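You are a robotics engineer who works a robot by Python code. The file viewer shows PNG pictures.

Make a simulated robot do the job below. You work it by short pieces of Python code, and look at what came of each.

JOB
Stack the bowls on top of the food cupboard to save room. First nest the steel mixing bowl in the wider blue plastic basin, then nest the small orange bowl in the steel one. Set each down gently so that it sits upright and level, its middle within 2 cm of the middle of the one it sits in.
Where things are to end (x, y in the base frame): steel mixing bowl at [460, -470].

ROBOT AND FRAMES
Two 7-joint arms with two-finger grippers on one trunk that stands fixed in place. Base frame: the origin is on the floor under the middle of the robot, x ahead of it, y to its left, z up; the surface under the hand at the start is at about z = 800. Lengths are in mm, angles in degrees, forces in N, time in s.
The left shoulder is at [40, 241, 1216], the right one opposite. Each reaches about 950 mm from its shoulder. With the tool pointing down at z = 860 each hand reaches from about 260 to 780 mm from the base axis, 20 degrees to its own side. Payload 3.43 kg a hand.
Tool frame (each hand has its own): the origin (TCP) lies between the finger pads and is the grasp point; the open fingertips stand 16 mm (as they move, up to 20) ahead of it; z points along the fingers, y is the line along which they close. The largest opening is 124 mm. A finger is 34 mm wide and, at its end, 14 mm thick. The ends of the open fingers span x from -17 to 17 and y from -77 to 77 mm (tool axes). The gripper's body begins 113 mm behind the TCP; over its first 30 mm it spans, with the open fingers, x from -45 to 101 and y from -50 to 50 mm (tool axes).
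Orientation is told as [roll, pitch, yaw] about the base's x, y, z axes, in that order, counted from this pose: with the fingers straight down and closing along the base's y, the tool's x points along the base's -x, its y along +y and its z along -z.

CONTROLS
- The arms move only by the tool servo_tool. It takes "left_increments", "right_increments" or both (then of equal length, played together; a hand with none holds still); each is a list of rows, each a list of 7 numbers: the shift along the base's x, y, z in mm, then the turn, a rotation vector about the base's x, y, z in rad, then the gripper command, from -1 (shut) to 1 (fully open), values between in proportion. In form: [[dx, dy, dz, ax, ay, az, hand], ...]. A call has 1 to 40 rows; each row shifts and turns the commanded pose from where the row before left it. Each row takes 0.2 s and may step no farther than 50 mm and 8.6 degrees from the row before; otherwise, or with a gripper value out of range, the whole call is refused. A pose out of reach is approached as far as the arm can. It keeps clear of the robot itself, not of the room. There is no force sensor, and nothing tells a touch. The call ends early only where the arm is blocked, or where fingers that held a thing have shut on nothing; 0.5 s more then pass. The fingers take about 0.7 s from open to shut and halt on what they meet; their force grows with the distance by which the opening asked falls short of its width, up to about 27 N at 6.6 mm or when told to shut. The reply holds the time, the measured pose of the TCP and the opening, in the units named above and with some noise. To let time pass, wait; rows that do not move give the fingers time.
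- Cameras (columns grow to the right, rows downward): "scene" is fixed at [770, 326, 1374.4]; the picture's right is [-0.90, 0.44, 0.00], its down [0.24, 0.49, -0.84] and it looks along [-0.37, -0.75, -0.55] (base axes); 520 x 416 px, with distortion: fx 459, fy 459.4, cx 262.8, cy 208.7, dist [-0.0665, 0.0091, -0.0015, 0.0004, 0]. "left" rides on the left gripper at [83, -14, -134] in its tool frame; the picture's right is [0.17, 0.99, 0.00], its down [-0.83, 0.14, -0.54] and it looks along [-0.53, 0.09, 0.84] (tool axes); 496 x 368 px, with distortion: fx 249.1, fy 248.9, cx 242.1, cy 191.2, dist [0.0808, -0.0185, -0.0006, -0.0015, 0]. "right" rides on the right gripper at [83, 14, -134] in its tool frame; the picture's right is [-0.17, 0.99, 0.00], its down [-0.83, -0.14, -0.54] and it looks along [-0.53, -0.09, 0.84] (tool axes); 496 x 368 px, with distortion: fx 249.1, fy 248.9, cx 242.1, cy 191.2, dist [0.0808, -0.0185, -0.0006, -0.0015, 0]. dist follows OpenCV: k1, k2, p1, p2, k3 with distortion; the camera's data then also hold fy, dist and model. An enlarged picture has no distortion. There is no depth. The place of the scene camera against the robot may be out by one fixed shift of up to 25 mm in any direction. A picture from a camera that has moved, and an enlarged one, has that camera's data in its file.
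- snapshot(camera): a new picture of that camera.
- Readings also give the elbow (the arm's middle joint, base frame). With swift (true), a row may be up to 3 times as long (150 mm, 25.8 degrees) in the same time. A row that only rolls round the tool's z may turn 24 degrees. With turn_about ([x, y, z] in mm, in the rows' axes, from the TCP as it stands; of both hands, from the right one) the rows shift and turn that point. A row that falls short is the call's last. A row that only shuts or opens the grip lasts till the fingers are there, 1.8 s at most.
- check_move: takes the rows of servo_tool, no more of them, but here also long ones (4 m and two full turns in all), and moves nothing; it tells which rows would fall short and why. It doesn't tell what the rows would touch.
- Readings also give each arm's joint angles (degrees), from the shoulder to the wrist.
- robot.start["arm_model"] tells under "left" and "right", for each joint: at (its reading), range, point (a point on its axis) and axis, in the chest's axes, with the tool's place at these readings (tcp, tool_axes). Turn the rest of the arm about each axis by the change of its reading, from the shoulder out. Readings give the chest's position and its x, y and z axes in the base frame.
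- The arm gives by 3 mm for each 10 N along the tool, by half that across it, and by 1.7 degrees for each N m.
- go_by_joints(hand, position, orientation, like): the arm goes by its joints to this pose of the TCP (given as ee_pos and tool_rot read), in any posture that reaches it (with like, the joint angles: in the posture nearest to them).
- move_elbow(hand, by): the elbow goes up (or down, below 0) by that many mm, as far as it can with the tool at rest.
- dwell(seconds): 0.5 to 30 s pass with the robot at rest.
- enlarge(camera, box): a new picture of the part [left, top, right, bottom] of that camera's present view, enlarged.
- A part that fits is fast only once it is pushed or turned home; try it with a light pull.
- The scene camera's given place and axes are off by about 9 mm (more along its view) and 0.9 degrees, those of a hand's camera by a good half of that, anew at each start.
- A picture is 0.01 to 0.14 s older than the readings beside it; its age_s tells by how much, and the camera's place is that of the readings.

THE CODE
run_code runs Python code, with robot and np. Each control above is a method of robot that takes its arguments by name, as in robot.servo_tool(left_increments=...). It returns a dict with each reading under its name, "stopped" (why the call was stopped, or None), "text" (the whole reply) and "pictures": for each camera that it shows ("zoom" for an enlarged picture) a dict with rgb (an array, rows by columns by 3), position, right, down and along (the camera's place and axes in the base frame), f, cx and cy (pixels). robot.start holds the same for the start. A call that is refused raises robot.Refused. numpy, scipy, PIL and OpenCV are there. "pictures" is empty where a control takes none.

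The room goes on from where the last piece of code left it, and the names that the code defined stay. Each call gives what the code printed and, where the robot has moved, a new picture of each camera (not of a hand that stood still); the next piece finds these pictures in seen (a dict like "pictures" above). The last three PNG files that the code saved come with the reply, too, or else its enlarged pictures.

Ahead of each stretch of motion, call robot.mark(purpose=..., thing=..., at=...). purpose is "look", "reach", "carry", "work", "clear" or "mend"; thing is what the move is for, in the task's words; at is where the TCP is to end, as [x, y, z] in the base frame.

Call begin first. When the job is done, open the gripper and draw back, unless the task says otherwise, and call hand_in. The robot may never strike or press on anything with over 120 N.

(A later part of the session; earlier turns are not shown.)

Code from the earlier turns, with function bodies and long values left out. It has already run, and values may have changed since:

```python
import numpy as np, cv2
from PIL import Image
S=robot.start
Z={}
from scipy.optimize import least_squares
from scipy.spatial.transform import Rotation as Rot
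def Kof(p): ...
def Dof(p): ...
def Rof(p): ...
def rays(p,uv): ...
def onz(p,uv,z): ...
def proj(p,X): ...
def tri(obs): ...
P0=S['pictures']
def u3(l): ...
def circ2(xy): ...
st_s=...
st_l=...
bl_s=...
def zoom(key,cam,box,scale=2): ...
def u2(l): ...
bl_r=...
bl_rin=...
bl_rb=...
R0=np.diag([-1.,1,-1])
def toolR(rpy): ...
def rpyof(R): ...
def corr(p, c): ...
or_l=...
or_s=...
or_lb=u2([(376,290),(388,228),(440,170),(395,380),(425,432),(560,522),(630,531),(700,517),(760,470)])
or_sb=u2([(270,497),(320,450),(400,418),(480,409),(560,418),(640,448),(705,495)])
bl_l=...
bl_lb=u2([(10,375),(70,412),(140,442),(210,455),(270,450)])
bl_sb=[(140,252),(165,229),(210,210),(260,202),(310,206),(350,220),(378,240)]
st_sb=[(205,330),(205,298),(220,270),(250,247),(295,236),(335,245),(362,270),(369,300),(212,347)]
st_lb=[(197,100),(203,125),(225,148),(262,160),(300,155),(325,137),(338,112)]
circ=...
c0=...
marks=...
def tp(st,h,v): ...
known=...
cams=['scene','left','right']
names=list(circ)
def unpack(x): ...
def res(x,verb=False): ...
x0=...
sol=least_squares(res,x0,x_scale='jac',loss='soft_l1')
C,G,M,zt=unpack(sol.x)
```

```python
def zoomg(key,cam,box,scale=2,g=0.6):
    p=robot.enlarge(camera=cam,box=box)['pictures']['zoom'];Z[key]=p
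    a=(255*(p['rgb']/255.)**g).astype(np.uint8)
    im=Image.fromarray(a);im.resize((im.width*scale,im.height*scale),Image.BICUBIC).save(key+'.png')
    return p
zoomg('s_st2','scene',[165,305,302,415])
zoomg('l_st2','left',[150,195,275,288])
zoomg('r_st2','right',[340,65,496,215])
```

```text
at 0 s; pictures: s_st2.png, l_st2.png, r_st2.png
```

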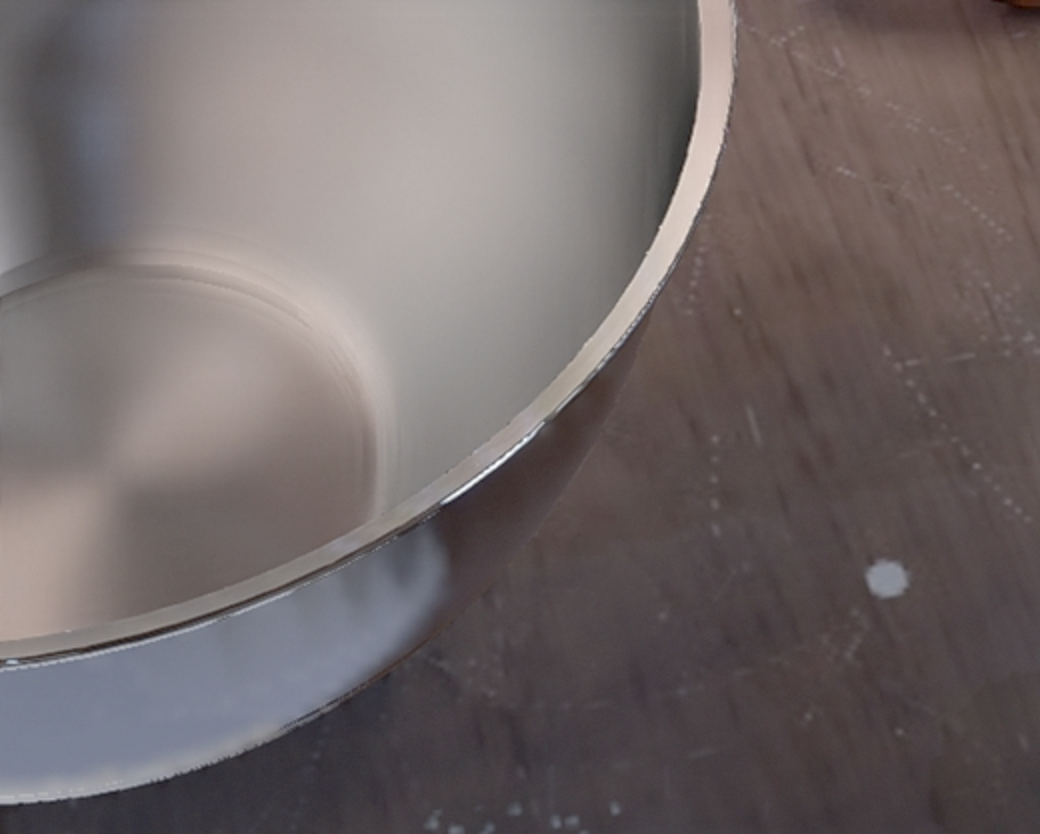

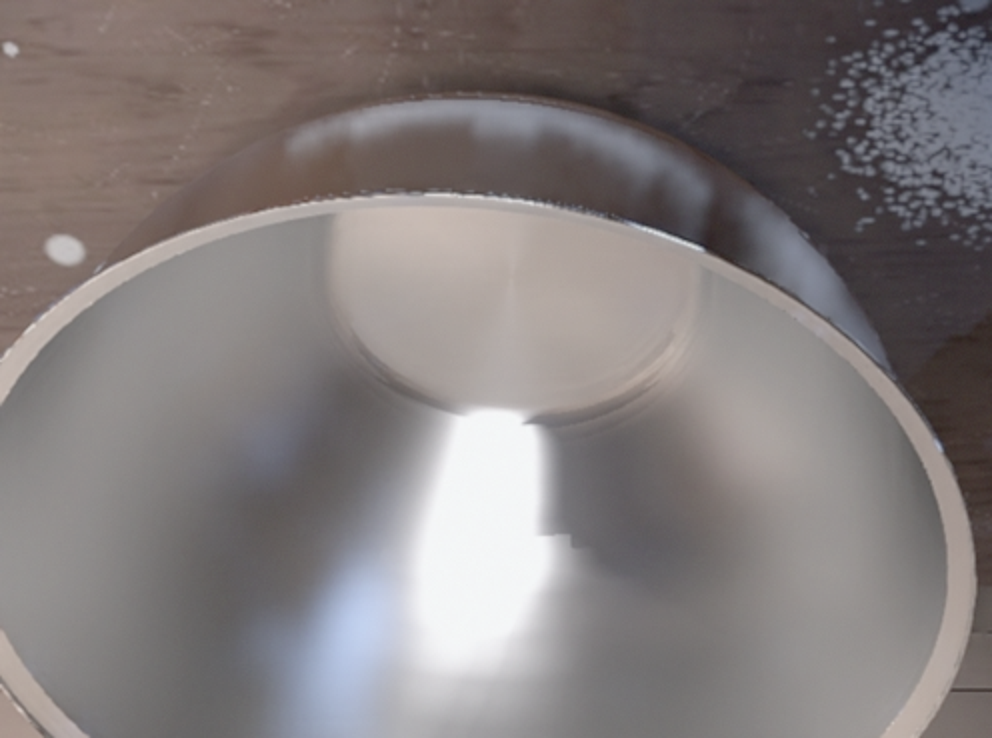

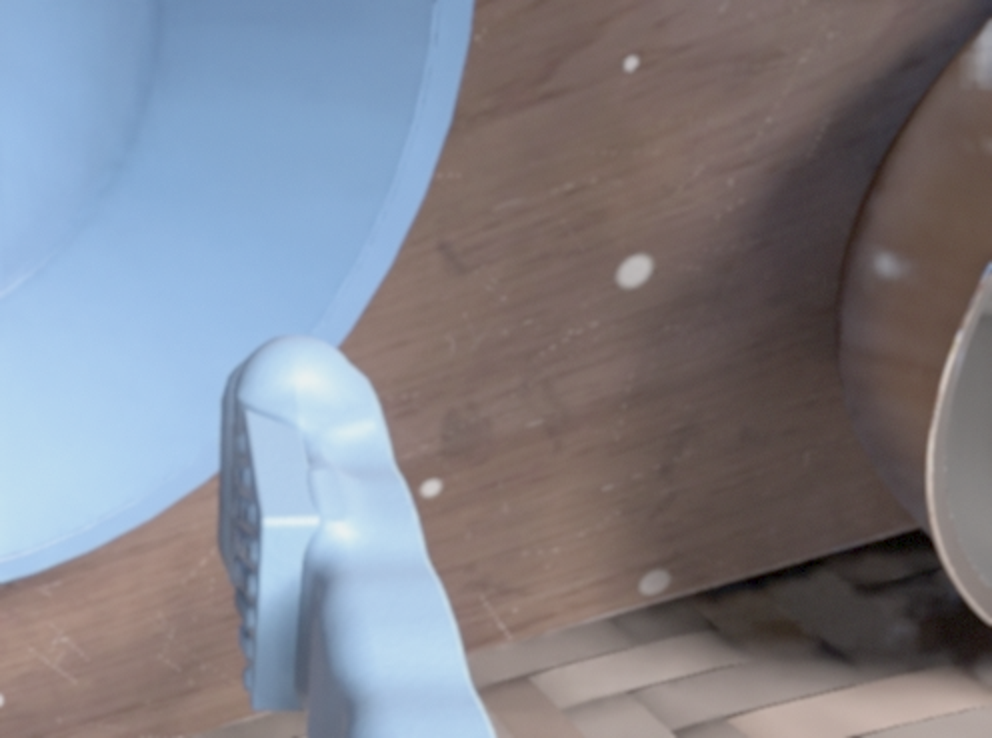

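```python
sil=[('scene',Z['s_st2'],u2([(655,303),(635,360),(605,425),(555,505),(490,590),(420,650),(330,708),(240,752),(150,785),(50,802)])),
('left',Z['l_st2'],u2([(100,265),(150,215),(220,165),(290,128),(380,101),(470,92),(560,101),(650,128),(730,172),(800,230),(850,295),(890,370)])),
('right',Z['r_st2'],u2([(985,20),(930,85),(880,165),(848,245),(838,320),(846,400),(875,470),(920,527)]))]
zs=np.arange(800,925,10)
print('z',zs)
for c,p,uv in sil:
    q=corr(p,C[c])
    rr=np.array([np.linalg.norm(onz(q,uv,z)[:,:2]-G['steel'][:2],axis=1) for z in zs])
    print(c,rr.min(1),rr.argmin(1))
q=corr(Z['s_st2'],C['scene'])
print('inner',np.linalg.norm(onz(q,u2([(700,30),(690,150),(645,255),(560,375),(400,505)]),923)[:,:2]-G['steel'][:2],axis=1))
print('outer',np.linalg.norm(onz(q,u2([(737,30),(722,155),(672,270)]),923)[:,:2]-G['steel'][:2],axis=1))
q=corr(Z['r_st2'],C['right'])
print('outer r',np.linalg.norm(onz(q,u2([(985,272),(950,350),(928,450),(930,520),(955,585),(985,622)]),923)[:,:2]-G['steel'][:2],axis=1))
# pad corners of left hand's -y finger
Rl=toolR(S['left_tool_rot']);pl=np.array(S['left_ee_pos'])
for a,b in [((416,291),(640,358)),((308,291),(650,518))]:
    X,e=tri([(corr(Z['s_lf'],C['scene']),u2(a)),(corr(Z['l_blue'],C['left']),u2(b))]);print(Rl.T@(X-pl),e)
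    X,e=tri([(corr(Z['s_lf'],C['scene']),u2(a)),(Z['l_blue'],u2(b))]);print(Rl.T@(X-pl),e)
Ps=corr(P0['scene'],C['scene']);Pr=corr(P0['right'],C['right']);Pl=corr(P0['left'],C['left'])
print('bottle cap',tri([(Ps,u3([335,265])),(Pr,u3([707,1036]))]))
print('post',onz(Pr,u3([(785,680),(862,675)]),799))
print('back edge',onz(Pl,u3([(400,810),(900,805)]),799),'front',onz(Pl,u3([(100,275),(900,272)]),799))
print(proj(P0['left'],[tp(S,'left',[10,-69.5,9]),tp(S,'left',[10,69.5,9])])*3+1)
print(proj(P0['right'],[tp(S,'right',[10,-69.5,9]),tp(S,'right',[10,69.5,9])])*3+1)
print(proj(Pl,[tp(S,'left',[10,-69.5,9]),tp(S,'left',[10,69.5,9])])*3+1)
print(proj(Pr,[tp(S,'right',[10,-69.5,9]),tp(S,'right',[10,69.5,9])])*3+1)
```

```text
z [800 810 820 830 840 850 860 870 880 890 900 910 920]
scene [ 70.59  77.21  83.85  90.53  97.22 103.71 109.01 113.08 116.06 118.36 121.22 124.58 128.41] [7 7 7 7 7 6 3 2 0 0 0 0 0]
left [ 67.55  74.87  82.2   89.54  96.88 103.35 108.75 112.16 114.95 117.49 120.73 124.62 129.11] [ 6  6  6  6  6  8  9 10 11 11 11 11 11]
right [ 61.72  70.53  79.42  88.36  96.87 103.73 109.51 113.99 117.38 119.16 122.13 126.2  131.27] [2 2 2 2 4 4 5 6 7 7 7 7 7]
inner [122.48 123.44 123.45 124.34 124.83]
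outer [129.36 129.29 129.09]
outer r [130.73 130.67 130.16 130.26 130.24 130.52]
[ 12.3  -56.31 -21.76] [array([1.4, 1.6]), array([-2.9,  2.8])]
[ 11.06 -56.02 -23.06] [array([-0.7, -0.8]), array([ 1.4, -1.3])]
[-11.36 -56.11 -22.47] [array([1.4, 1.9]), array([-3.,  3.])]
[-12.11 -56.23 -23.4 ] [array([-0.1, -0.1]), array([ 0.2, -0.2])]
bottle cap (array([ 665.01, -661.22, 1072.9 ]), [array([0.6, 1.1]), array([-0.2,  2.3])])
post [[ 725.24 -634.56  799.  ]
 [ 752.97 -582.56  799.  ]]
back edge [[ 796.75 -396.1   799.  ]
 [ 886.99   44.66  799.  ]] front [[ 342.97 -357.15  799.  ]
 [ 433.83   88.96  799.  ]]
[[ 398.41  462.3 ]
 [1040.53  558.63]]
[[ 403.39  549.13]
 [1050.01  452.61]]
[[ 395.46  478.89]
 [1015.93  574.44]]
[[ 399.92  560.13]
 [1049.56  453.05]]
at 0 s; pictures: none, as the robot has not moved
```

```python
def ontoolx(st,h,p,uv,x):
    R=toolR(st[h+'_tool_rot']);o=R.T@(np.array(p['position'])-np.array(st[h+'_ee_pos']));d=rays(p,uv)@R
    return o+d*((x-o[0])/d[:,0])[:,None]
print(ontoolx(S,'left',Z['l_blue'],u2([(640,358),(593,357),(650,250),(605,266)]),12))
print(ontoolx(S,'left',Z['l_blue'],u2([(650,518)]),-12))
print(ontoolx(S,'right',Z['r_st2'],u2([(262,521),(318,521),(245,408),(300,428)]),12))
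print(ontoolx(S,'right',Z['r_st2'],u2([(253,709)]),-12))
q=corr(Z['s_lf'],C['scene'])
print('pivot',ontoolx(S,'left',q,u2([(551,73)]),-19))
print('pivot',ontoolx(S,'left',P0['left'],u3([(258,1040),(1090,1100)]),19))
zoomg('s_lf2','scene',[385,120,440,170],g=0.45)
zoomg('r_f2','right',[100,160,190,250],g=1)
zoomg('r_all','right',[0,0,496,368],g=1)
```

```text
[[ 12.   -55.57 -25.09]
 [ 12.   -60.19 -26.16]
 [ 12.   -62.81  -0.36]
 [ 12.   -66.29  -6.08]]
[[-12.   -56.21 -23.63]]
[[ 12.    58.5  -18.32]
 [ 12.    63.61 -19.89]
 [ 12.    65.68   8.69]
 [ 12.    69.54   1.3 ]]
[[-12.    58.43 -19.4 ]]
pivot [[ -19.     45.7  -108.62]]
pivot [[  19.    -38.46 -103.88]
 [  19.     28.04 -103.4 ]]
at 0 s; pictures: s_lf2.png, r_f2.png, r_all.png
```

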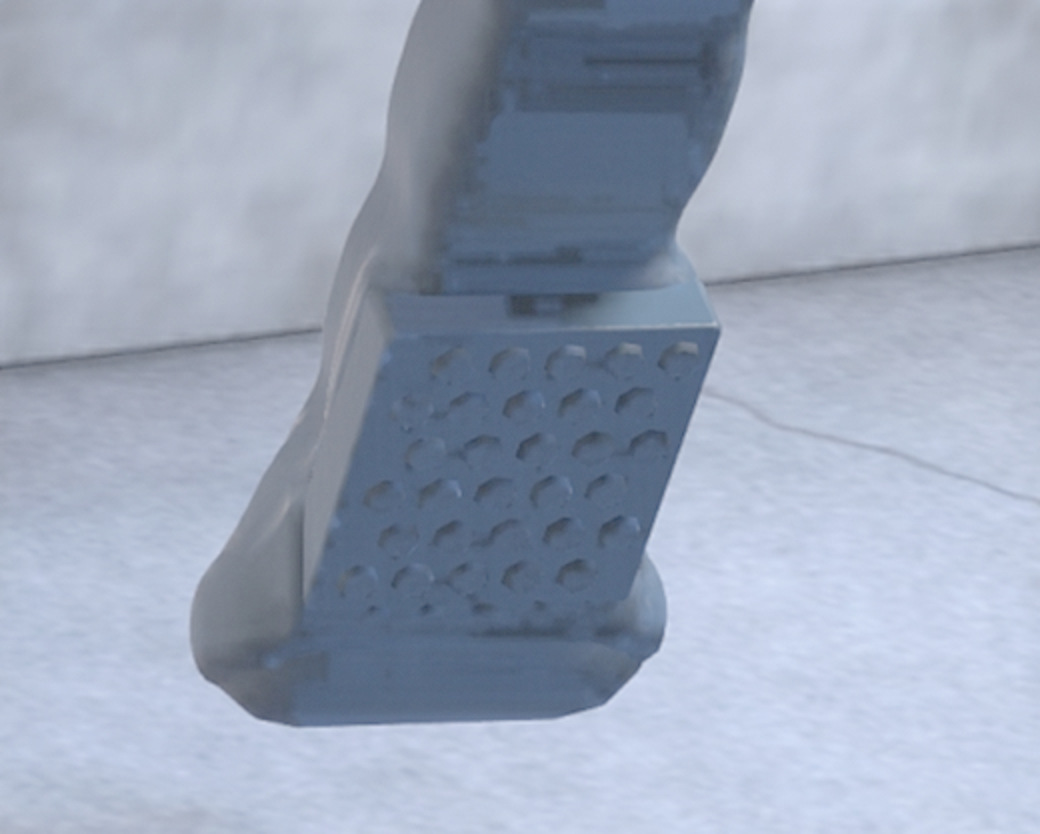

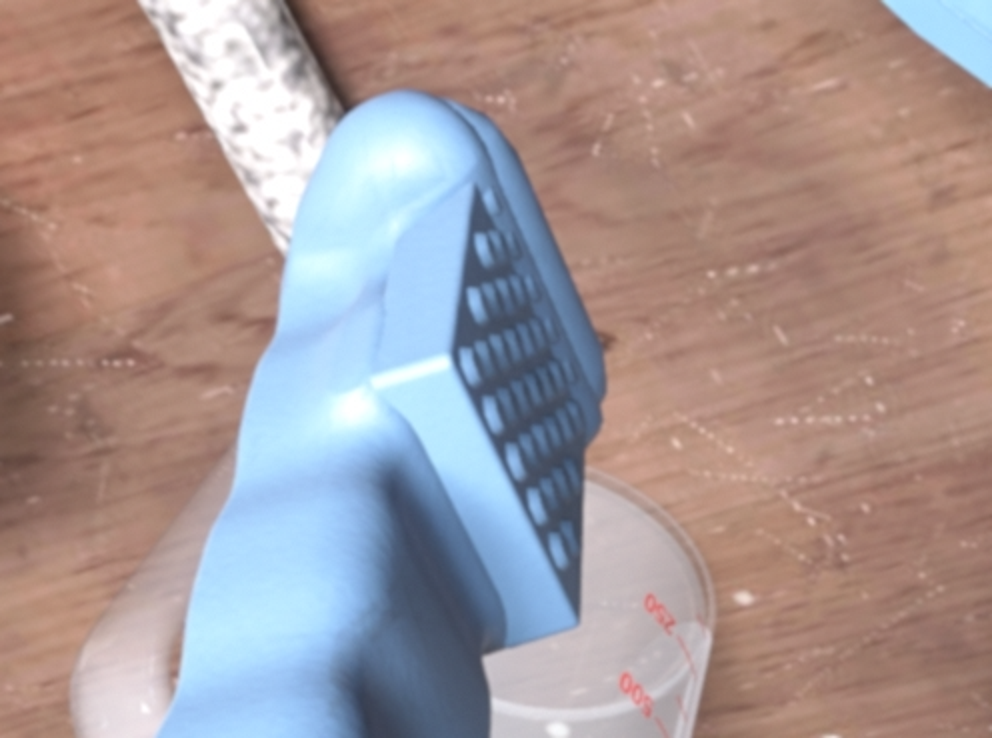

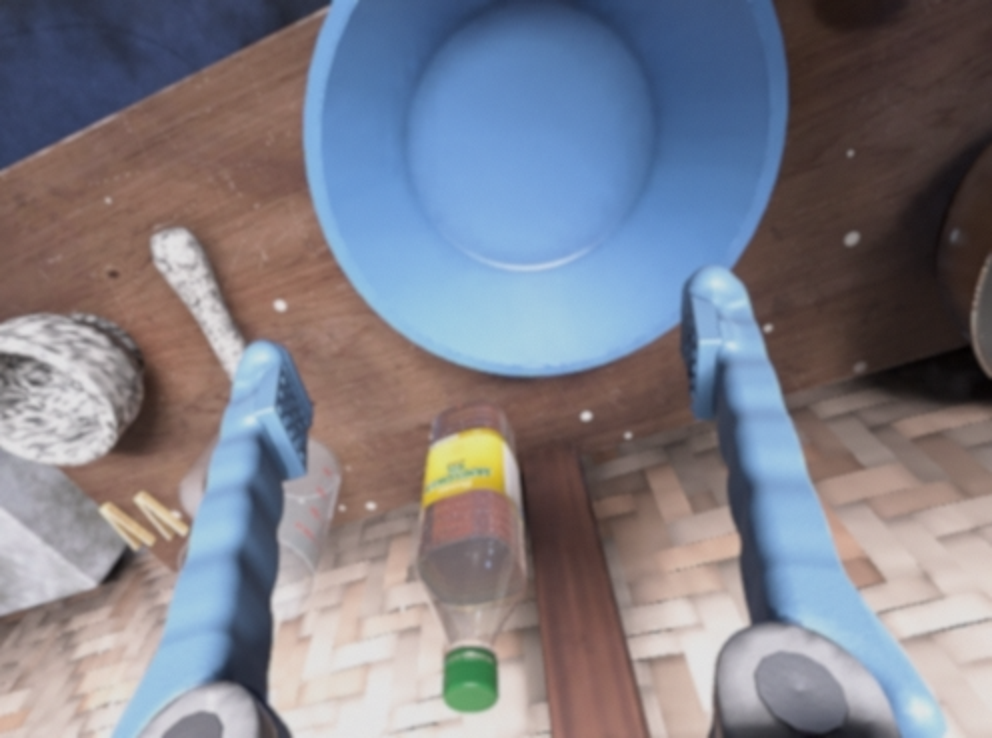

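```python
from scipy.spatial.transform import Slerp
from scipy.special import comb
cmd={'p':np.array(S['right_ee_pos'],float),'R':toolR(S['right_tool_rot']),'w':124.}
def gcmd(w): return float(np.clip(2*w/124-1,-1,1))
def ease(t): t=np.clip(t,0,1); return t*t*(3-2*t)
def bez(P,s):
    n=len(P)-1;s=np.atleast_1d(s)[:,None]
    return sum(comb(n,i)*s**i*(1-s)**(n-i)*np.array(P[i],float) for i in range(n+1))
def plan(ctrl,R,w,n,c=None,rspan=(0,1),wspan=(0,1)):
    c=c or cmd
    B=bez([c['p']]+list(ctrl),np.linspace(0,1,400));L=np.r_[0,np.cumsum(np.linalg.norm(np.diff(B,axis=0),axis=1))]
    sl=Slerp([0,1],Rot.from_matrix([c['R'],R]));out=[]
    for i in range(1,n+1):
        t=i/n;s=ease(t)*L[-1]
        p=np.array([np.interp(s,L,B[:,k]) for k in range(3)])
        out.append((p,sl(ease((t-rspan[0])/(rspan[1]-rspan[0]))).as_matrix(),c['w']+(w-c['w'])*np.clip((t-wspan[0])/(wspan[1]-wspan[0]),0,1)))
    return out
def torows(poses,c=None):
    c=c or cmd;p,R=c['p'],c['R'];rows=[]
    for q,Q,w in poses:
        rows.append([*map(float,q-p),*map(float,Rot.from_matrix(Q@R.T).as_rotvec()),gcmd(w)]);p,R=q,Q
    return rows
def run(poses):
    global last
    rows=torows(poses)
    last=robot.servo_tool(right_increments=rows)
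    cmd['p'],cmd['R'],cmd['w']=poses[-1]
    print(last['text']);print('cmd',cmd['p'],rpyof(cmd['R']),'stopped',last['stopped'])
    return last
psi=-35.;tilt=26.
nout=np.array([np.sin(np.radians(psi)),-np.cos(np.radians(psi)),0])
Rg=toolR([tilt,0,psi]);print(Rg[:,2],nout)
cs=np.array([706.6,-142.,923.])
pinch=cs+nout*120.3+[0,0,-25]
pg=pinch-8*Rg[:,2]
pre=pg-75*Rg[:,2]
cb=np.array([458.,-471.5,899])
pp=pg+[cb[0]-cs[0],cb[1]-cs[1],4]
Ro=toolR([0,0,-35])
route=[(pre,Rg,50),(pg,Rg,50),(pg+[0,0,140],Rg,0),(pp+[0,0,140],Rg,0),(pp,Rg,0),(pp-100*Rg[:,2],Rg,50),(np.array([455,-206,980.]),Ro,124),(np.array([455,-206,835.]),Ro,124),(np.array([455,-206,1000.]),Ro,124),(np.array([458,-471,1000.]),Ro,124),(np.array([458,-471,840.]),Ro,124)]
print(pre,pg,pp)
print(robot.check_move(right_increments=torows(route))['text'])
path=plan([pre-130*Rg[:,2],pre],Rg,50,14,rspan=(0,0.9),wspan=(0.2,0.8))
print(np.array(torows(path)))
print(robot.check_move(right_increments=torows(path))['text'])
```

```text
[ 0.25  0.36 -0.9 ] [-0.57 -0.82  0.  ]
[ 616.73 -270.35  972.6 ] [ 635.59 -243.42  905.19] [ 386.99 -572.92  909.19]
right hand would fall short: row 7, 8, 9, 10 (row 7: the arm would meet the robot's body; short by 126.0 mm and 8.0 degrees; another posture of the arm reaches the last pose)
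[[  2.76   4.09  -0.36   0.01  -0.    -0.     1.  ]
 [  7.72  11.43  -1.15   0.02  -0.01  -0.01   1.  ]
 [ 11.83  17.53  -2.17   0.03  -0.02  -0.02   0.97]
 [ 15.09  22.33  -3.57   0.04  -0.02  -0.02   0.83]
 [ 17.46  25.82  -5.43   0.04  -0.02  -0.02   0.69]
 [ 18.89  27.92  -7.8    0.05  -0.03  -0.03   0.55]
 [ 19.34  28.53 -10.65   0.05  -0.03  -0.03   0.4 ]
 [ 18.72  27.57 -13.81   0.05  -0.02  -0.02   0.26]
 [ 16.99  24.94 -16.88   0.04  -0.02  -0.02   0.12]
 [ 14.21  20.79 -19.11   0.03  -0.02  -0.02  -0.02]
 [ 10.73  15.62 -19.46   0.03  -0.01  -0.01  -0.17]
 [  7.15  10.34 -17.13   0.01  -0.01  -0.01  -0.19]
 [  3.97   5.71 -11.96   0.    -0.    -0.    -0.19]
 [  1.28   1.83  -4.41   0.     0.     0.    -0.19]]
right hand would fall short: row 9, 10, 11, 12, 13, 14 (row 9: joint 2, 6 at its end (1 is at the shoulder); short by 24.0 mm and 2.0 degrees; another posture of the arm reaches the last pose)
at 0 s; pictures: scene
```

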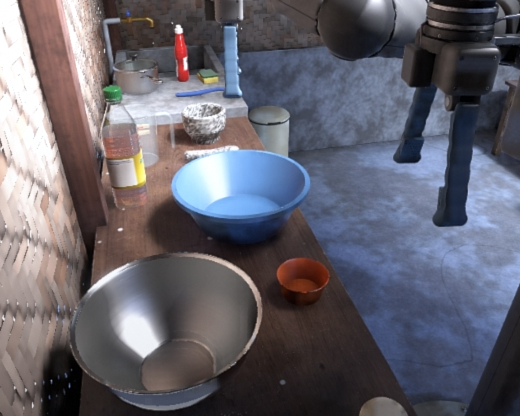

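```python
AM=S['arm_model'];chest=np.array(S['chest position'])
def fk(h,q):
    m=AM[h];R=np.eye(3);t=np.zeros(3);pts=[];ax=[]
    for i in range(7):
        a=np.array(m['axis'][i]);a=a/np.linalg.norm(a);p=np.array(m['point'][i])
        pts.append(R@p+t+chest);ax.append(R@a)
        Ri=Rot.from_rotvec(a*np.radians(q[i]-m['at'][i])).as_matrix()
        t=R@(p-Ri@p)+t;R=R@Ri
    T=np.array(m['tool_axes']).T;u,_,vt=np.linalg.svd(T)
    return R@np.array(m['tcp'])+t+chest,R@(u@vt),np.array(pts),np.array(ax)
def jac(h,q):
    p,R,pts,ax=fk(h,q)
    return p,R,np.vstack([np.cross(ax,p-pts).T/300,ax.T]),pts
def ik(h,q,p,R,it=40):
    q=np.array(q,float)
    for _ in range(it):
        p0,Rr,J,pts=jac(h,q);e=np.r_[(p-p0)/300,Rot.from_matrix(R@Rr.T).as_rotvec()]
        if np.linalg.norm(e)<1e-4: break
        dq=J.T@np.linalg.solve(J@J.T+1e-4*np.eye(6),e);dq*=min(1,0.3/np.abs(dq).max());q+=np.degrees(dq)
    return q,np.linalg.norm(e),pts
rng_=np.array(AM['right']['range'])
def sols(p,R,n=120,h='right'):
    rs=np.random.default_rng(0);out=[]
    for _ in range(n):
        q,e,pts=ik(h,rs.uniform(rng_[:,0],rng_[:,1]),p,R)
        q=(q+180)%360-180
        if e<1e-3 and (q>rng_[:,0]).all() and (q<rng_[:,1]).all() and all(np.abs(q-o[0]).max()>12 for o in out): out.append((q,pts[3]))
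    out.sort(key=lambda o:(o[0][5]>0,o[0][2]))
    return out
q0=np.array(S['right_joint angles'])
for nm,(p,R) in {'start':(cmd['p'],cmd['R']),'pg':(pg,Rg),'pp':(pp,Rg),'or':(np.array([455,-206,835.]),Ro),'orp':(np.array([458,-471,840.]),Ro)}.items():
    print(nm)
    for q,el in sols(p,R): print('  ',q.round(0),el.round(0))
```

```text
start
   [ 151.   72. -143.   97.  145. -116.   78.] [ 125. -584. 1317.]
   [ 133.   77. -119.   97.  146. -127.   86.] [ 133. -591. 1280.]
   [  90.   77.  -68.   97.  151. -145.  101.] [ 150. -592. 1227.]
   [  70.   74.  -43.   97.  162. -164.  117.] [ 163. -587. 1196.]
   [ -18.  116.   17.   97.  146. -102.   68.] [ 121. -566. 1368.]
   [ -26.  109.   33.   97.  145. -114.   76.] [ 124. -582. 1325.]
   [ -40.  105.   51.   97.  145. -123.   83.] [ 130. -589. 1292.]
   [  86.   -8.   63.   97.  -19. -159.    4.] [ 407. -219. 1203.]
   [ -55.  103.   71.   97.  146. -130.   89.] [ 136. -592. 1269.]
   [  95.  -11.   74.   97.  -47. -135.  -15.] [ 403. -198. 1256.]
   [ 110.  -13.   92.   97.  -74. -110.  -25.] [ 383. -188. 1338.]
   [126. -10. 111.  97. -99. -89. -27.] [ 343. -207. 1421.]
   [ 134.   -6.  121.   97. -112.  -80.  -24.] [ 316. -229. 1459.]
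   [  80.   76.  -55.   97. -154.  153.  158.] [ 156. -590. 1212.]
   [ 88.  -9.  66.  97.  27. 150.  53.] [ 407. -212. 1218.]
   [ 94. -11.  73.  97.  32. 137.  63.] [ 404. -200. 1249.]
   [115. -13.  97.  97.  34. 104.  88.] [ 373. -190. 1364.]
   [144.   2. 134.  97.  10.  70. 127.] [ 273. -273. 1498.]
   [153.  12. 146.  97. -11.  64. 146.] [ 224. -336. 1520.]
pg
   [ 104.   45. -127.   88.  127.  -47.   75.] [ 312. -484. 1265.]
   [  90.   50. -104.   88.  116.  -60.   84.] [ 299. -503. 1207.]
   [ 63.  48. -63.  88. 105. -84.  92.] [ 283. -495. 1107.]
   [ 50.  41. -41.  88. 101. -99.  96.] [ 278. -466. 1049.]
   [  43.   33.  -26.   88.   97. -113.   98.] [ 277. -428. 1005.]
   [  39.   18.   -6.   88.   91. -133.   99.] [ 283. -352.  962.]
   [  39.    8.    6.   88.   87. -147.   99.] [ 291. -292.  951.]
   [  43.   -8.   24.   88.   72. -159.   91.] [ 309. -202.  968.]
   [  48.  -17.   38.   88.   52. -155.   75.] [ 323. -152.  998.]
   [112. -18. 141.  88. -70. -72. -11.] [ 379. -147. 1324.]
   [ 110.   42. -138.   88.  -65.   40. -133.] [ 319. -468. 1293.]
   [  95.   49. -112.   88.  -90.   55. -128.] [ 303. -498. 1227.]
   [  74.   50.  -80.   88. -112.   74. -132.] [ 289. -504. 1148.]
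   [  63.   48.  -63.   88. -123.   84. -136.] [ 283. -495. 1107.]
   [  53.   43.  -46.   88. -136.   95. -143.] [ 279. -475. 1062.]
   [  47.   38.  -34.   88. -148.  106. -150.] [ 277. -450. 1027.]
   [  43.   31.  -24.   88. -160.  115. -159.] [ 278. -421. 1000.]
   [ 38.  10.   3.  88. 154. 144. 165.] [ 289. -304.  952.]
   [ 39.   3.  11.  88. 137. 152. 151.] [ 296. -265.  952.]
   [ 41.  -3.  18.  88. 124. 157. 140.] [ 303. -232.  958.]
   [114. -15. 146.  88.  67.  66. 131.] [ 378. -164. 1339.]
pp
   [ 117.  103. -124.   96.  131.  -84.   49.] [  -1. -604. 1175.]
   [ 80. 100. -96.  96. 136. -74.  42.] [   8. -607. 1218.]
   [ 63. 100. -82.  96. 138. -70.  40.] [  13. -607. 1234.]
   [ 43. 101. -66.  96. 141. -66.  35.] [  21. -606. 1256.]
   [ 19. 105. -49.  96. 148. -60.  28.] [  37. -601. 1288.]
   [ -37.  137.  -40.   96. -133.  -52.  -35.] [ 213. -506. 1403.]
   [  2. 110. -40.  96. 158. -53.  19.] [  61. -592. 1322.]
   [ -27.   66.   37.   96.  126. -105.   61.] [   3. -583. 1088.]
   [  -4.   49.   38.   96.  128. -141.   80.] [  51. -531.  990.]
   [   3.   44.   40.   96.  136. -160.   92.] [  77. -508.  966.]
   [-43.  73.  43.  96. 128. -93.  55.] [  -3. -597. 1135.]
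   [-59.  77.  53.  96. 131. -85.  50.] [  -1. -603. 1169.]
   [  75.    9.   92.   96.    4. -159.    2.] [ 385. -332. 1123.]
   [  83.   10.   98.   96.  -20. -140.  -17.] [ 392. -336. 1167.]
   [  89.   11.  103.   96.  -34. -129.  -26.] [ 394. -342. 1201.]
   [ 100.   14.  111.   96.  -54. -110.  -38.] [ 385. -361. 1263.]
   [107.  18. 117.  96. -67. -98. -43.] [ 369. -379. 1304.]
   [120.  25. 127.  96. -89. -79. -47.] [ 326. -420. 1361.]
   [ 130.   32.  133.   96. -106.  -66.  -45.] [ 282. -456. 1390.]
   [ 161.  119. -144.   96. -131.  115.  170.] [  12. -571. 1056.]
   [-36. 136. -40.  96.  18.  51. 120.] [ 208. -509. 1403.]
   [-21. 123. -36.  96. -14.  46. 147.] [ 131. -557. 1380.]
   [ -13.   57.   36.   96. -140.  123.  165.] [  23. -559. 1031.]
   [  -4.   49.   38.   96. -161.  141.  150.] [  51. -531.  990.]
   [ 76.   9.  92.  96.  45. 158.  43.] [ 385. -332. 1126.]
   [ 81.  10.  96.  96.  51. 144.  53.] [ 391. -334. 1156.]
   [ 89.  11. 102.  96.  54. 129.  61.] [ 394. -341. 1199.]
   [100.  15. 112.  96.  54. 110.  71.] [ 385. -361. 1265.]
   [112.  20. 120.  96.  51.  91.  81.] [ 358. -392. 1325.]
   [132.  34. 134.  96.  36.  64. 101.] [ 274. -463. 1393.]
   [149.  48. 142.  96.   8.  48. 129.] [ 180. -527. 1399.]
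   [161.  58. 144.  96. -19.  46. 150.] [ 121. -562. 1375.]
or
   [ 105.   39. -133.  113.  105.  -65.  123.] [ 336. -453. 1271.]
   [  85.   47. -107.  113.  104.  -87.  129.] [ 310. -489. 1184.]
   [  51.   45.  -63.  113.  105. -121.  136.] [ 266. -480. 1050.]
   [  39.   39.  -48.  113.  108. -137.  141.] [ 246. -454.  998.]
   [  32.   32.  -36.  113.  115. -155.  149.] [ 230. -419.  955.]
   [ 102.   41. -128.  113. -113.   69.  -93.] [ 331. -462. 1255.]
   [  91.   46. -114.  113. -122.   81.  -99.] [ 317. -483. 1206.]
   [  75.   48.  -94.  113. -134.   96. -107.] [ 298. -494. 1144.]
   [  64.   48.  -80.  113. -143.  106. -114.] [ 284. -492. 1103.]
   [  46.   43.  -57.  113. -163.  126. -132.] [ 258. -472. 1030.]
   [  31.   32.  -36.  113.  161.  156. -164.] [ 229. -419.  955.]
orp
   [ 104.   72. -129.  101.  111.  -76.   84.] [ 178. -582. 1230.]
   [  83.   75. -103.  101.  109.  -85.   87.] [ 164. -587. 1194.]
   [ 73.  75. -91. 101. 108. -88.  88.] [ 159. -587. 1179.]
   [ 61.  75. -76. 101. 108. -93.  89.] [ 154. -586. 1162.]
   [ 46.  73. -57. 101. 107. -99.  91.] [ 147. -583. 1135.]
   [  23.   63.  -24.  101.  106. -118.   95.] [ 137. -562. 1064.]
   [  18.   55.  -12.  101.  106. -131.   99.] [ 137. -538. 1022.]
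   [  17.   48.   -4.  101.  107. -143.  103.] [ 141. -512.  988.]
   [  17.   39.    4.  101.  113. -161.  111.] [ 151. -474.  954.]
   [-54. 123.  14. 101. 120. -52.  73.] [ 226. -543. 1314.]
   [  43.  -10.   54.  101.   23. -156.   38.] [ 303. -202.  961.]
   [  49.  -14.   61.  101.    4. -142.   21.] [ 324. -180.  990.]
   [  56.  -17.   70.  101.  -12. -130.    7.] [ 345. -162. 1025.]
   [  65.  -19.   80.  101.  -27. -117.   -4.] [ 365. -151. 1067.]
   [ 83. -19. 103. 101. -54. -91. -22.] [ 394. -153. 1167.]
   [ 94. -15. 116. 101. -68. -76. -29.] [ 402. -174. 1228.]
   [104.  -8. 129. 101. -83. -60. -33.] [ 400. -212. 1287.]
   [ 116.    4.  146.  101. -111.  -39.  -29.] [ 379. -286. 1352.]
   [ 100.   73. -124.  101. -114.   78. -139.] [ 174. -583. 1222.]
   [  89.   74. -109.  101. -118.   83. -142.] [ 167. -586. 1202.]
   [  70.   75.  -87.  101. -125.   90. -145.] [ 158. -587. 1174.]
   [  28.   67.  -32.  101. -147.  112. -159.] [ 139. -571. 1086.]
   [  20.   58.  -17.  101. -163.  126. -171.] [ 136. -548. 1038.]
   [ -52.  145.   -7.  101.  -44.   29. -151.] [ 293. -455. 1375.]
   [ 16.  43.   1. 101. 161. 153. 158.] [ 146. -490.  966.]
   [ -56.  119.   20.  101.  -94.   58. -135.] [ 213. -555. 1296.]
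   [ 41.  -8.  50. 101.  66. 163.  80.] [ 294. -213.  951.]
   [ 52. -15.  65. 101.  73. 137.  91.] [ 333. -172. 1003.]
   [ 70. -20.  87. 101.  74. 109.  99.] [ 376. -147. 1098.]
   [ 93. -15. 115. 101.  70.  78. 108.] [ 402. -172. 1223.]
   [115.   3. 145. 101.  51.  41. 129.] [ 381. -280. 1349.]
at 0 s; pictures: none, as the robot has not moved
```

```python
import time
co=np.array([455.,-205.7,844.])
def chk(route,c=None,h='right'):
    r=robot.check_move(**{h+'_increments':torows(route,c)});return r['text']
r=robot.check_move(right_increments=[[0,0,10,0,0,0,1]]);print({k:v for k,v in r.items() if k!='pictures'})
t0=time.time()
for ps_ in (-90,-60,-30,0,30):
  for roll,pitch in ((0,30),(12,0),(12,25),(12,-12),(0,-15)):
    R=Rot.from_euler('z',ps_,degrees=True).as_matrix()@Rot.from_euler('x',roll,degrees=True).as_matrix()@Rot.from_euler('y',pitch,degrees=True).as_matrix()@R0
    n=np.array([np.sin(np.radians(ps_)),-np.cos(np.radians(ps_)),0])
    g=co+[0,0,-8]+(n*44 if roll else 0)
    d=np.array([3,-266,5.])
    print(ps_,roll,pitch,chk([(g+[0,0,90],R,50),(g,R,50),(g+[0,0,160],R,0),(g+d+[0,0,160],R,0),(g+d,R,0)]))
print(time.time()-t0)
```

```text
{'stopped': None, 'text': 'every row is in reach', 'every row is in reach': ''}
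-90 0 30 right hand would fall short: row 1, 3 (row 1: the arm would meet the robot's body; short by 10.0 mm and 2.0 degrees; another posture of the arm reaches the last pose)
-90 12 0 right hand would fall short: row 1, 2, 3, 4 (row 1: the arm would meet the robot's body; short by 164.0 mm and 32.0 degrees; another posture of the arm reaches the last pose)
-90 12 25 right hand would fall short: row 1, 2, 3 (row 1: the arm would meet the robot's body; short by 61.0 mm and 12.0 degrees; another posture of the arm reaches the last pose)
-90 12 -12 right hand would fall short: row 1, 2, 3, 4 (row 1: the arm would meet the robot's body; short by 199.0 mm and 39.0 degrees; another posture of the arm reaches the last pose)
-90 0 -15 right hand would fall short: row 1, 2, 3, 4, 5 (row 1: the arm would meet the robot's body; short by 205.0 mm and 39.0 degrees; another posture of the arm reaches the last pose)
-60 0 30 right hand would fall short: row 3 (row 3: the arm would meet the robot's body; short by 69.0 mm and 0.0 degrees; another posture of the arm reaches the last pose)
-60 12 0 right hand would fall short: row 1, 2, 3, 4 (row 1: the arm would meet the robot's body; short by 125.0 mm and 14.0 degrees; another posture of the arm reaches the last pose)
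-60 12 25 right hand would fall short: row 3 (row 3: the arm would meet the robot's body; short by 69.0 mm and 0.0 degrees; another posture of the arm reaches the last pose)
-60 12 -12 right hand would fall short: row 1, 2, 3, 4 (row 1: the arm would meet the robot's body; short by 158.0 mm and 20.0 degrees; another posture of the arm reaches the last pose)
-60 0 -15 right hand would fall short: row 1, 2, 3, 4 (row 1: the arm would meet the robot's body; short by 200.0 mm and 23.0 degrees; another posture of the arm reaches the last pose)
-30 0 30 right hand would fall short: row 1, 2, 3 (row 1: the arm would meet the robot's body; short by 55.0 mm and 5.0 degrees; another posture of the arm reaches the last pose)
-30 12 0 right hand would fall short: row 1, 2, 3, 4 (row 1: the arm would meet the robot's body; short by 86.0 mm and 4.0 degrees; another posture of the arm reaches the last pose)
-30 12 25 every row is in reach
-30 12 -12 right hand would fall short: row 1, 2, 3, 4 (row 1: the arm would meet the robot's body; short by 116.0 mm and 6.0 degrees; another posture of the arm reaches the last pose)
-30 0 -15 right hand would fall short: row 1, 2, 3, 4 (row 1: the arm would meet the robot's body; short by 190.0 mm and 9.0 degrees; another posture of the arm reaches the last pose)
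0 0 30 right hand would fall short: row 1, 2, 3, 4 (row 1: the arm would meet the robot's body; short by 120.0 mm and 12.0 degrees; another posture of the arm reaches the last pose)
0 12 0 right hand would fall short: row 1, 2, 3, 4 (row 1: the arm would meet the robot's body; short by 66.0 mm and 6.0 degrees; another posture of the arm reaches the last pose)
0 12 25 right hand would fall short: row 3 (row 3: the arm would meet the robot's body; short by 56.0 mm and 0.0 degrees; another posture of the arm reaches the last pose)
0 12 -12 right hand would fall short: row 1, 2, 3, 4 (row 1: the arm would meet the robot's body; short by 73.0 mm and 6.0 degrees; another posture of the arm reaches the last pose)
0 0 -15 right hand would fall short: row 1, 2, 3, 4 (row 1: the arm would meet the robot's body; short by 176.0 mm and 13.0 degrees; another posture of the arm reaches the last pose)
30 0 30 right hand would fall short: row 1, 2, 3, 4 (row 1: the arm would meet the robot's body; short by 166.0 mm and 28.0 degrees; another posture of the arm reaches the last pose)
30 12 0 right hand would fall short: row 1, 2, 3, 4 (row 1: the arm would meet the robot's body; short by 60.0 mm and 10.0 degrees; another posture of the arm reaches the last pose)
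30 12 25 right hand would fall short: row 1, 2, 3, 4 (row 1: the arm would meet the robot's body; short by 64.0 mm and 12.0 degrees; another posture of the arm reaches the last pose)
30 12 -12 right hand would fall short: row 1, 2, 3 (row 1: the arm would meet the robot's body; short by 45.0 mm and 7.0 degrees; another posture of the arm reaches the last pose)
30 0 -15 right hand would fall short: row 1, 2, 3, 4 (row 1: the arm would meet the robot's body; short by 157.0 mm and 24.0 degrees; another posture of the arm reaches the last pose)
12.911368370056152
at 0 s; pictures: scene
```

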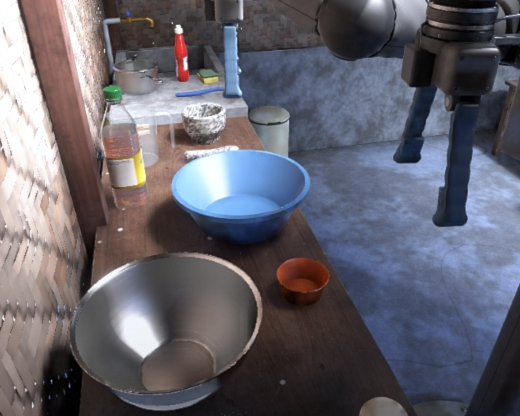

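```python
def swing(qa,qb,h='right',n=41):
    F=[fk(h,qa+(qb-qa)*t) for t in np.linspace(0,1,n)]
    P=np.array([f[0] for f in F]);a,b=P[0],P[-1]
    s=np.clip((P-a)@(b-a)/((b-a)@(b-a)),0,1);d=np.linalg.norm(P-(a+s[:,None]*(b-a)),axis=1)
    return d.max(),np.linalg.norm(np.diff(P,axis=0),axis=1).sum(),P,F
for nm,(p,R) in {'pre':(pg-130*Rg[:,2],Rg),'or':(np.array([455,-206,1000.]),toolR([0,0,-60]))}.items():
    print(nm,p)
    for q,el in sols(p,R,200):
        if el[1]<-330:
            d,L,P,F=swing(q0,q);print('  ',q.round(0),el.round(0),round(d),round(L),P.min(0).round(),P.max(0).round())
```

```text
pre [ 602.9  -290.1  1022.03]
   [ 121.   54. -130.   95.  136.  -60.   77.] [ 251. -524. 1319.] 867 2401 [ 175. -678. 1022.] [ 675.   38. 1878.]
   [ 105.   59. -106.   95.  128.  -73.   87.] [ 250. -540. 1262.] 811 2278 [ 204. -700. 1022.] [ 677.  -42. 1861.]
   [ 89.  60. -84.  95. 123. -84.  93.] [ 251. -542. 1214.] 753 2154 [ 236. -719. 1022.] [ 679. -106. 1831.]
   [ 78.  58. -69.  95. 121. -92.  97.] [ 254. -538. 1180.] 710 2062 [ 258. -731. 1022.] [ 680. -145. 1802.]
   [  68.   56.  -55.   95.  119. -100.  100.] [ 258. -529. 1149.] 670 1977 [ 277. -741. 1022.] [ 681. -175. 1771.]
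   [  55.   47.  -32.   95.  117. -118.  108.] [ 270. -498. 1087.] 600 1822 [ 309. -756. 1022.] [ 680. -214. 1706.]
   [  48.   34.  -13.   95.  119. -143.  119.] [ 289. -440. 1032.] 541 1682 [ 343. -762. 1022.] [ 672. -228. 1644.]
   [-45. 138.  24.  95. 156. -46.  58.] [ 260. -478. 1392.] 650 2189 [  50. -883. 1022.] [ 682. -290. 1669.]
   [-54. 129.  41.  95. 140. -56.  73.] [ 252. -514. 1341.] 649 2195 [  26. -882. 1022.] [ 673. -290. 1649.]
   [ 128.   50. -141.   95.  -67.   54. -138.] [ 253. -510. 1348.] 752 2050 [  38. -602. 1022.] [ 604.   65. 1624.]
   [  85.   60.  -79.   95. -108.   86. -136.] [ 252. -541. 1203.] 600 1675 [ 113. -601. 1022.] [ 603.  -85. 1559.]
   [  71.   57.  -59.   95. -120.   98. -140.] [ 257. -532. 1158.] 547 1554 [ 136. -595. 1022.] [ 603. -125. 1530.]
   [  56.   48.  -34.   95. -141.  117. -151.] [ 269. -501. 1092.] 478 1390 [ 165. -581. 1022.] [ 603. -167. 1482.]
   [ -42.  145.   15.   95.  -30.   41. -156.] [ 267. -446. 1420.] 581 1880 [  -7. -696. 1022.] [ 608. -287. 1591.]
   [ -47.  135.   28.   95.  -54.   48. -143.] [ 257. -488. 1380.] 553 1794 [  -1. -677. 1022.] [ 605. -290. 1554.]
   [ -52.  130.   38.   95.  -66.   54. -138.] [ 253. -509. 1350.] 538 1748 [  -1. -666. 1022.] [ 604. -290. 1531.]
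or [ 455. -206. 1000.]
   [ 132.   37. -138.  118.  132.  -71.  140.] [ 283. -447. 1400.] 900 2516 [  58. -657. 1000.] [ 497.  210. 1835.]
   [ 113.   47. -113.  118.  129.  -93.  154.] [ 293. -491. 1308.] 855 2387 [ 114. -684. 1000.] [ 506.  124. 1835.]
   [ 103.   50. -100.  118.  129. -103.  159.] [ 297. -499. 1267.] 826 2320 [ 146. -695. 1000.] [ 508.   85. 1830.]
   [  84.   49.  -78.  118.  132. -122.  170.] [ 302. -499. 1196.] 764 2193 [ 202. -714. 1000.] [ 510.   26. 1809.]
   [  65.   43.  -54.  118.  145. -151. -170.] [ 306. -474. 1114.] 687 2032 [ 267. -733. 1000.] [ 496.  -27. 1763.]
   [-52. 140.  46. 118. 131. -75. 143.] [ 285. -459. 1382.] 694 2379 [ -50. -822. 1000.] [ 581. -201. 1715.]
   [-64. 134.  63. 118. 129. -90. 152.] [ 292. -487. 1323.] 686 2361 [ -59. -826. 1000.] [ 577. -206. 1690.]
   [ 136.   33. -145.  118.  -79.   64.  -80.] [ 279. -425. 1427.] 699 1882 [ -18. -584. 1000.] [ 455.   83. 1551.]
   [ 123.   43. -126.  118.  -97.   82.  -80.] [ 288. -474. 1355.] 652 1731 [  21. -586. 1000.] [ 455.   29. 1524.]
   [ 112.   48. -112.  118. -108.   94.  -82.] [ 293. -492. 1305.] 617 1632 [  47. -585. 1000.] [ 455.   -5. 1506.]
   [  86.   50.  -80.  118. -130.  120.  -93.] [ 301. -500. 1203.] 538 1430 [ 101. -578. 1000.] [ 455.  -67. 1463.]
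   [  69.   45.  -59.  118. -153.  144. -110.] [ 305. -482. 1130.] 477 1280 [ 137. -566. 1000.] [ 455. -103. 1423.]
   [-45. 146.  37. 118. -82.  66. -80.] [ 280. -432. 1419.] 566 1717 [ -40. -641. 1000.] [ 466. -206. 1503.]
   [-56. 137.  52. 118. -96.  81. -80.] [ 288. -471. 1361.] 541 1636 [ -33. -626. 1000.] [ 462. -206. 1466.]
at 0 s; pictures: none, as the robot has not moved
```

```python
def Rz(a): return Rot.from_euler('z',a,degrees=True).as_matrix()
def Rx(a): return Rot.from_euler('x',a,degrees=True).as_matrix()
def Ry(a): return Rot.from_euler('y',a,degrees=True).as_matrix()
def chk2(route,dl,c=None):
    rows=torows(route,c);L=[[0,0,0,0,0,0,1] for _ in rows];L[0][:3]=dl
    return robot.check_move(right_increments=rows,left_increments=L)['text'].replace('right hand would fall short','').replace('another posture of the arm reaches the last pose','')
for dl in ([0,0,0],[0,150,0]):
  print('left',dl)
  for ps_ in (-80,-65,-50):
    for pitch in (15,22,30,35):
      R=Rz(ps_)@Ry(pitch)@R0;g=co+[0,0,-6];d=np.array([3,-266,5.])
      print(ps_,pitch,chk2([(g+[0,-80,160],R,50),(g+[0,-20,70],R,50),(g,R,50),(g+[0,-20,110],R,0),(g+[0,-80,160],R,0),(g+d+[0,0,160],R,0),(g+d,R,0)],dl))
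  for ps_ in (-35,-25,-15,-5):
      R=toolR([26,0,ps_]);n=np.array([np.sin(np.radians(ps_)),-np.cos(np.radians(ps_)),0])
      g=cs+n*120.3+[0,0,-25]-8*R[:,2];d=np.array([cb[0]-cs[0],cb[1]-cs[1],4])
      print('steel',ps_,chk2([(g-150*R[:,2],R,50),(g,R,50),(g+[0,0,120],R,0),(g+d+[0,0,130],R,0),(g+d,R,0),(g+d-100*R[:,2],R,0)],dl))
```

```text
left [0, 0, 0]
-80 15 : row 1, 2, 3, 4, 5 (row 1: the arm would meet the robot's body; short by 25.0 mm and 6.0 degrees; )
-80 22 : row 2, 3, 4 (row 2: the arm would meet the robot's body; short by 28.0 mm and 0.0 degrees; )
-80 30 every row is in reach
-80 35 every row is in reach
-65 15 : row 2, 3, 4, 5 (row 2: the arm would meet the robot's body; short by 103.0 mm and 0.0 degrees; )
-65 22 : row 2, 3, 4 (row 2: the arm would meet the robot's body; short by 32.0 mm and 0.0 degrees; )
-65 30 every row is in reach
-65 35 every row is in reach
-50 15 : row 2, 3, 4, 5 (row 2: the arm would meet the robot's body; short by 109.0 mm and 0.0 degrees; )
-50 22 : row 2, 3, 4 (row 2: the arm would meet the robot's body; short by 44.0 mm and 0.0 degrees; )
-50 30 every row is in reach
-50 35 every row is in reach
steel -35 every row is in reach
steel -25 every row is in reach
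steel -15 every row is in reach
steel -5 every row is in reach
left [0, 150, 0]
-80 15 : row 1, 2, 3, 4, 5 (row 1: the arm would meet the robot's body; short by 25.0 mm and 6.0 degrees; )
-80 22 : row 2, 3, 4 (row 2: the arm would meet the robot's body; short by 28.0 mm and 0.0 degrees; )
-80 30 every row is in reach
-80 35 every row is in reach
-65 15 : row 2, 3, 4, 5 (row 2: the arm would meet the robot's body; short by 103.0 mm and 0.0 degrees; )
-65 22 : row 2, 3, 4 (row 2: the arm would meet the robot's body; short by 32.0 mm and 0.0 degrees; )
-65 30 every row is in reach
-65 35 every row is in reach
-50 15 : row 2, 3, 4, 5 (row 2: the arm would meet the robot's body; short by 109.0 mm and 0.0 degrees; )
-50 22 : row 2, 3, 4 (row 2: the arm would meet the robot's body; short by 44.0 mm and 0.0 degrees; )
-50 30 every row is in reach
-50 35 every row is in reach
steel -35 every row is in reach
steel -25 every row is in reach
steel -15 every row is in reach
steel -5 every row is in reach
at 0 s; pictures: scene
```

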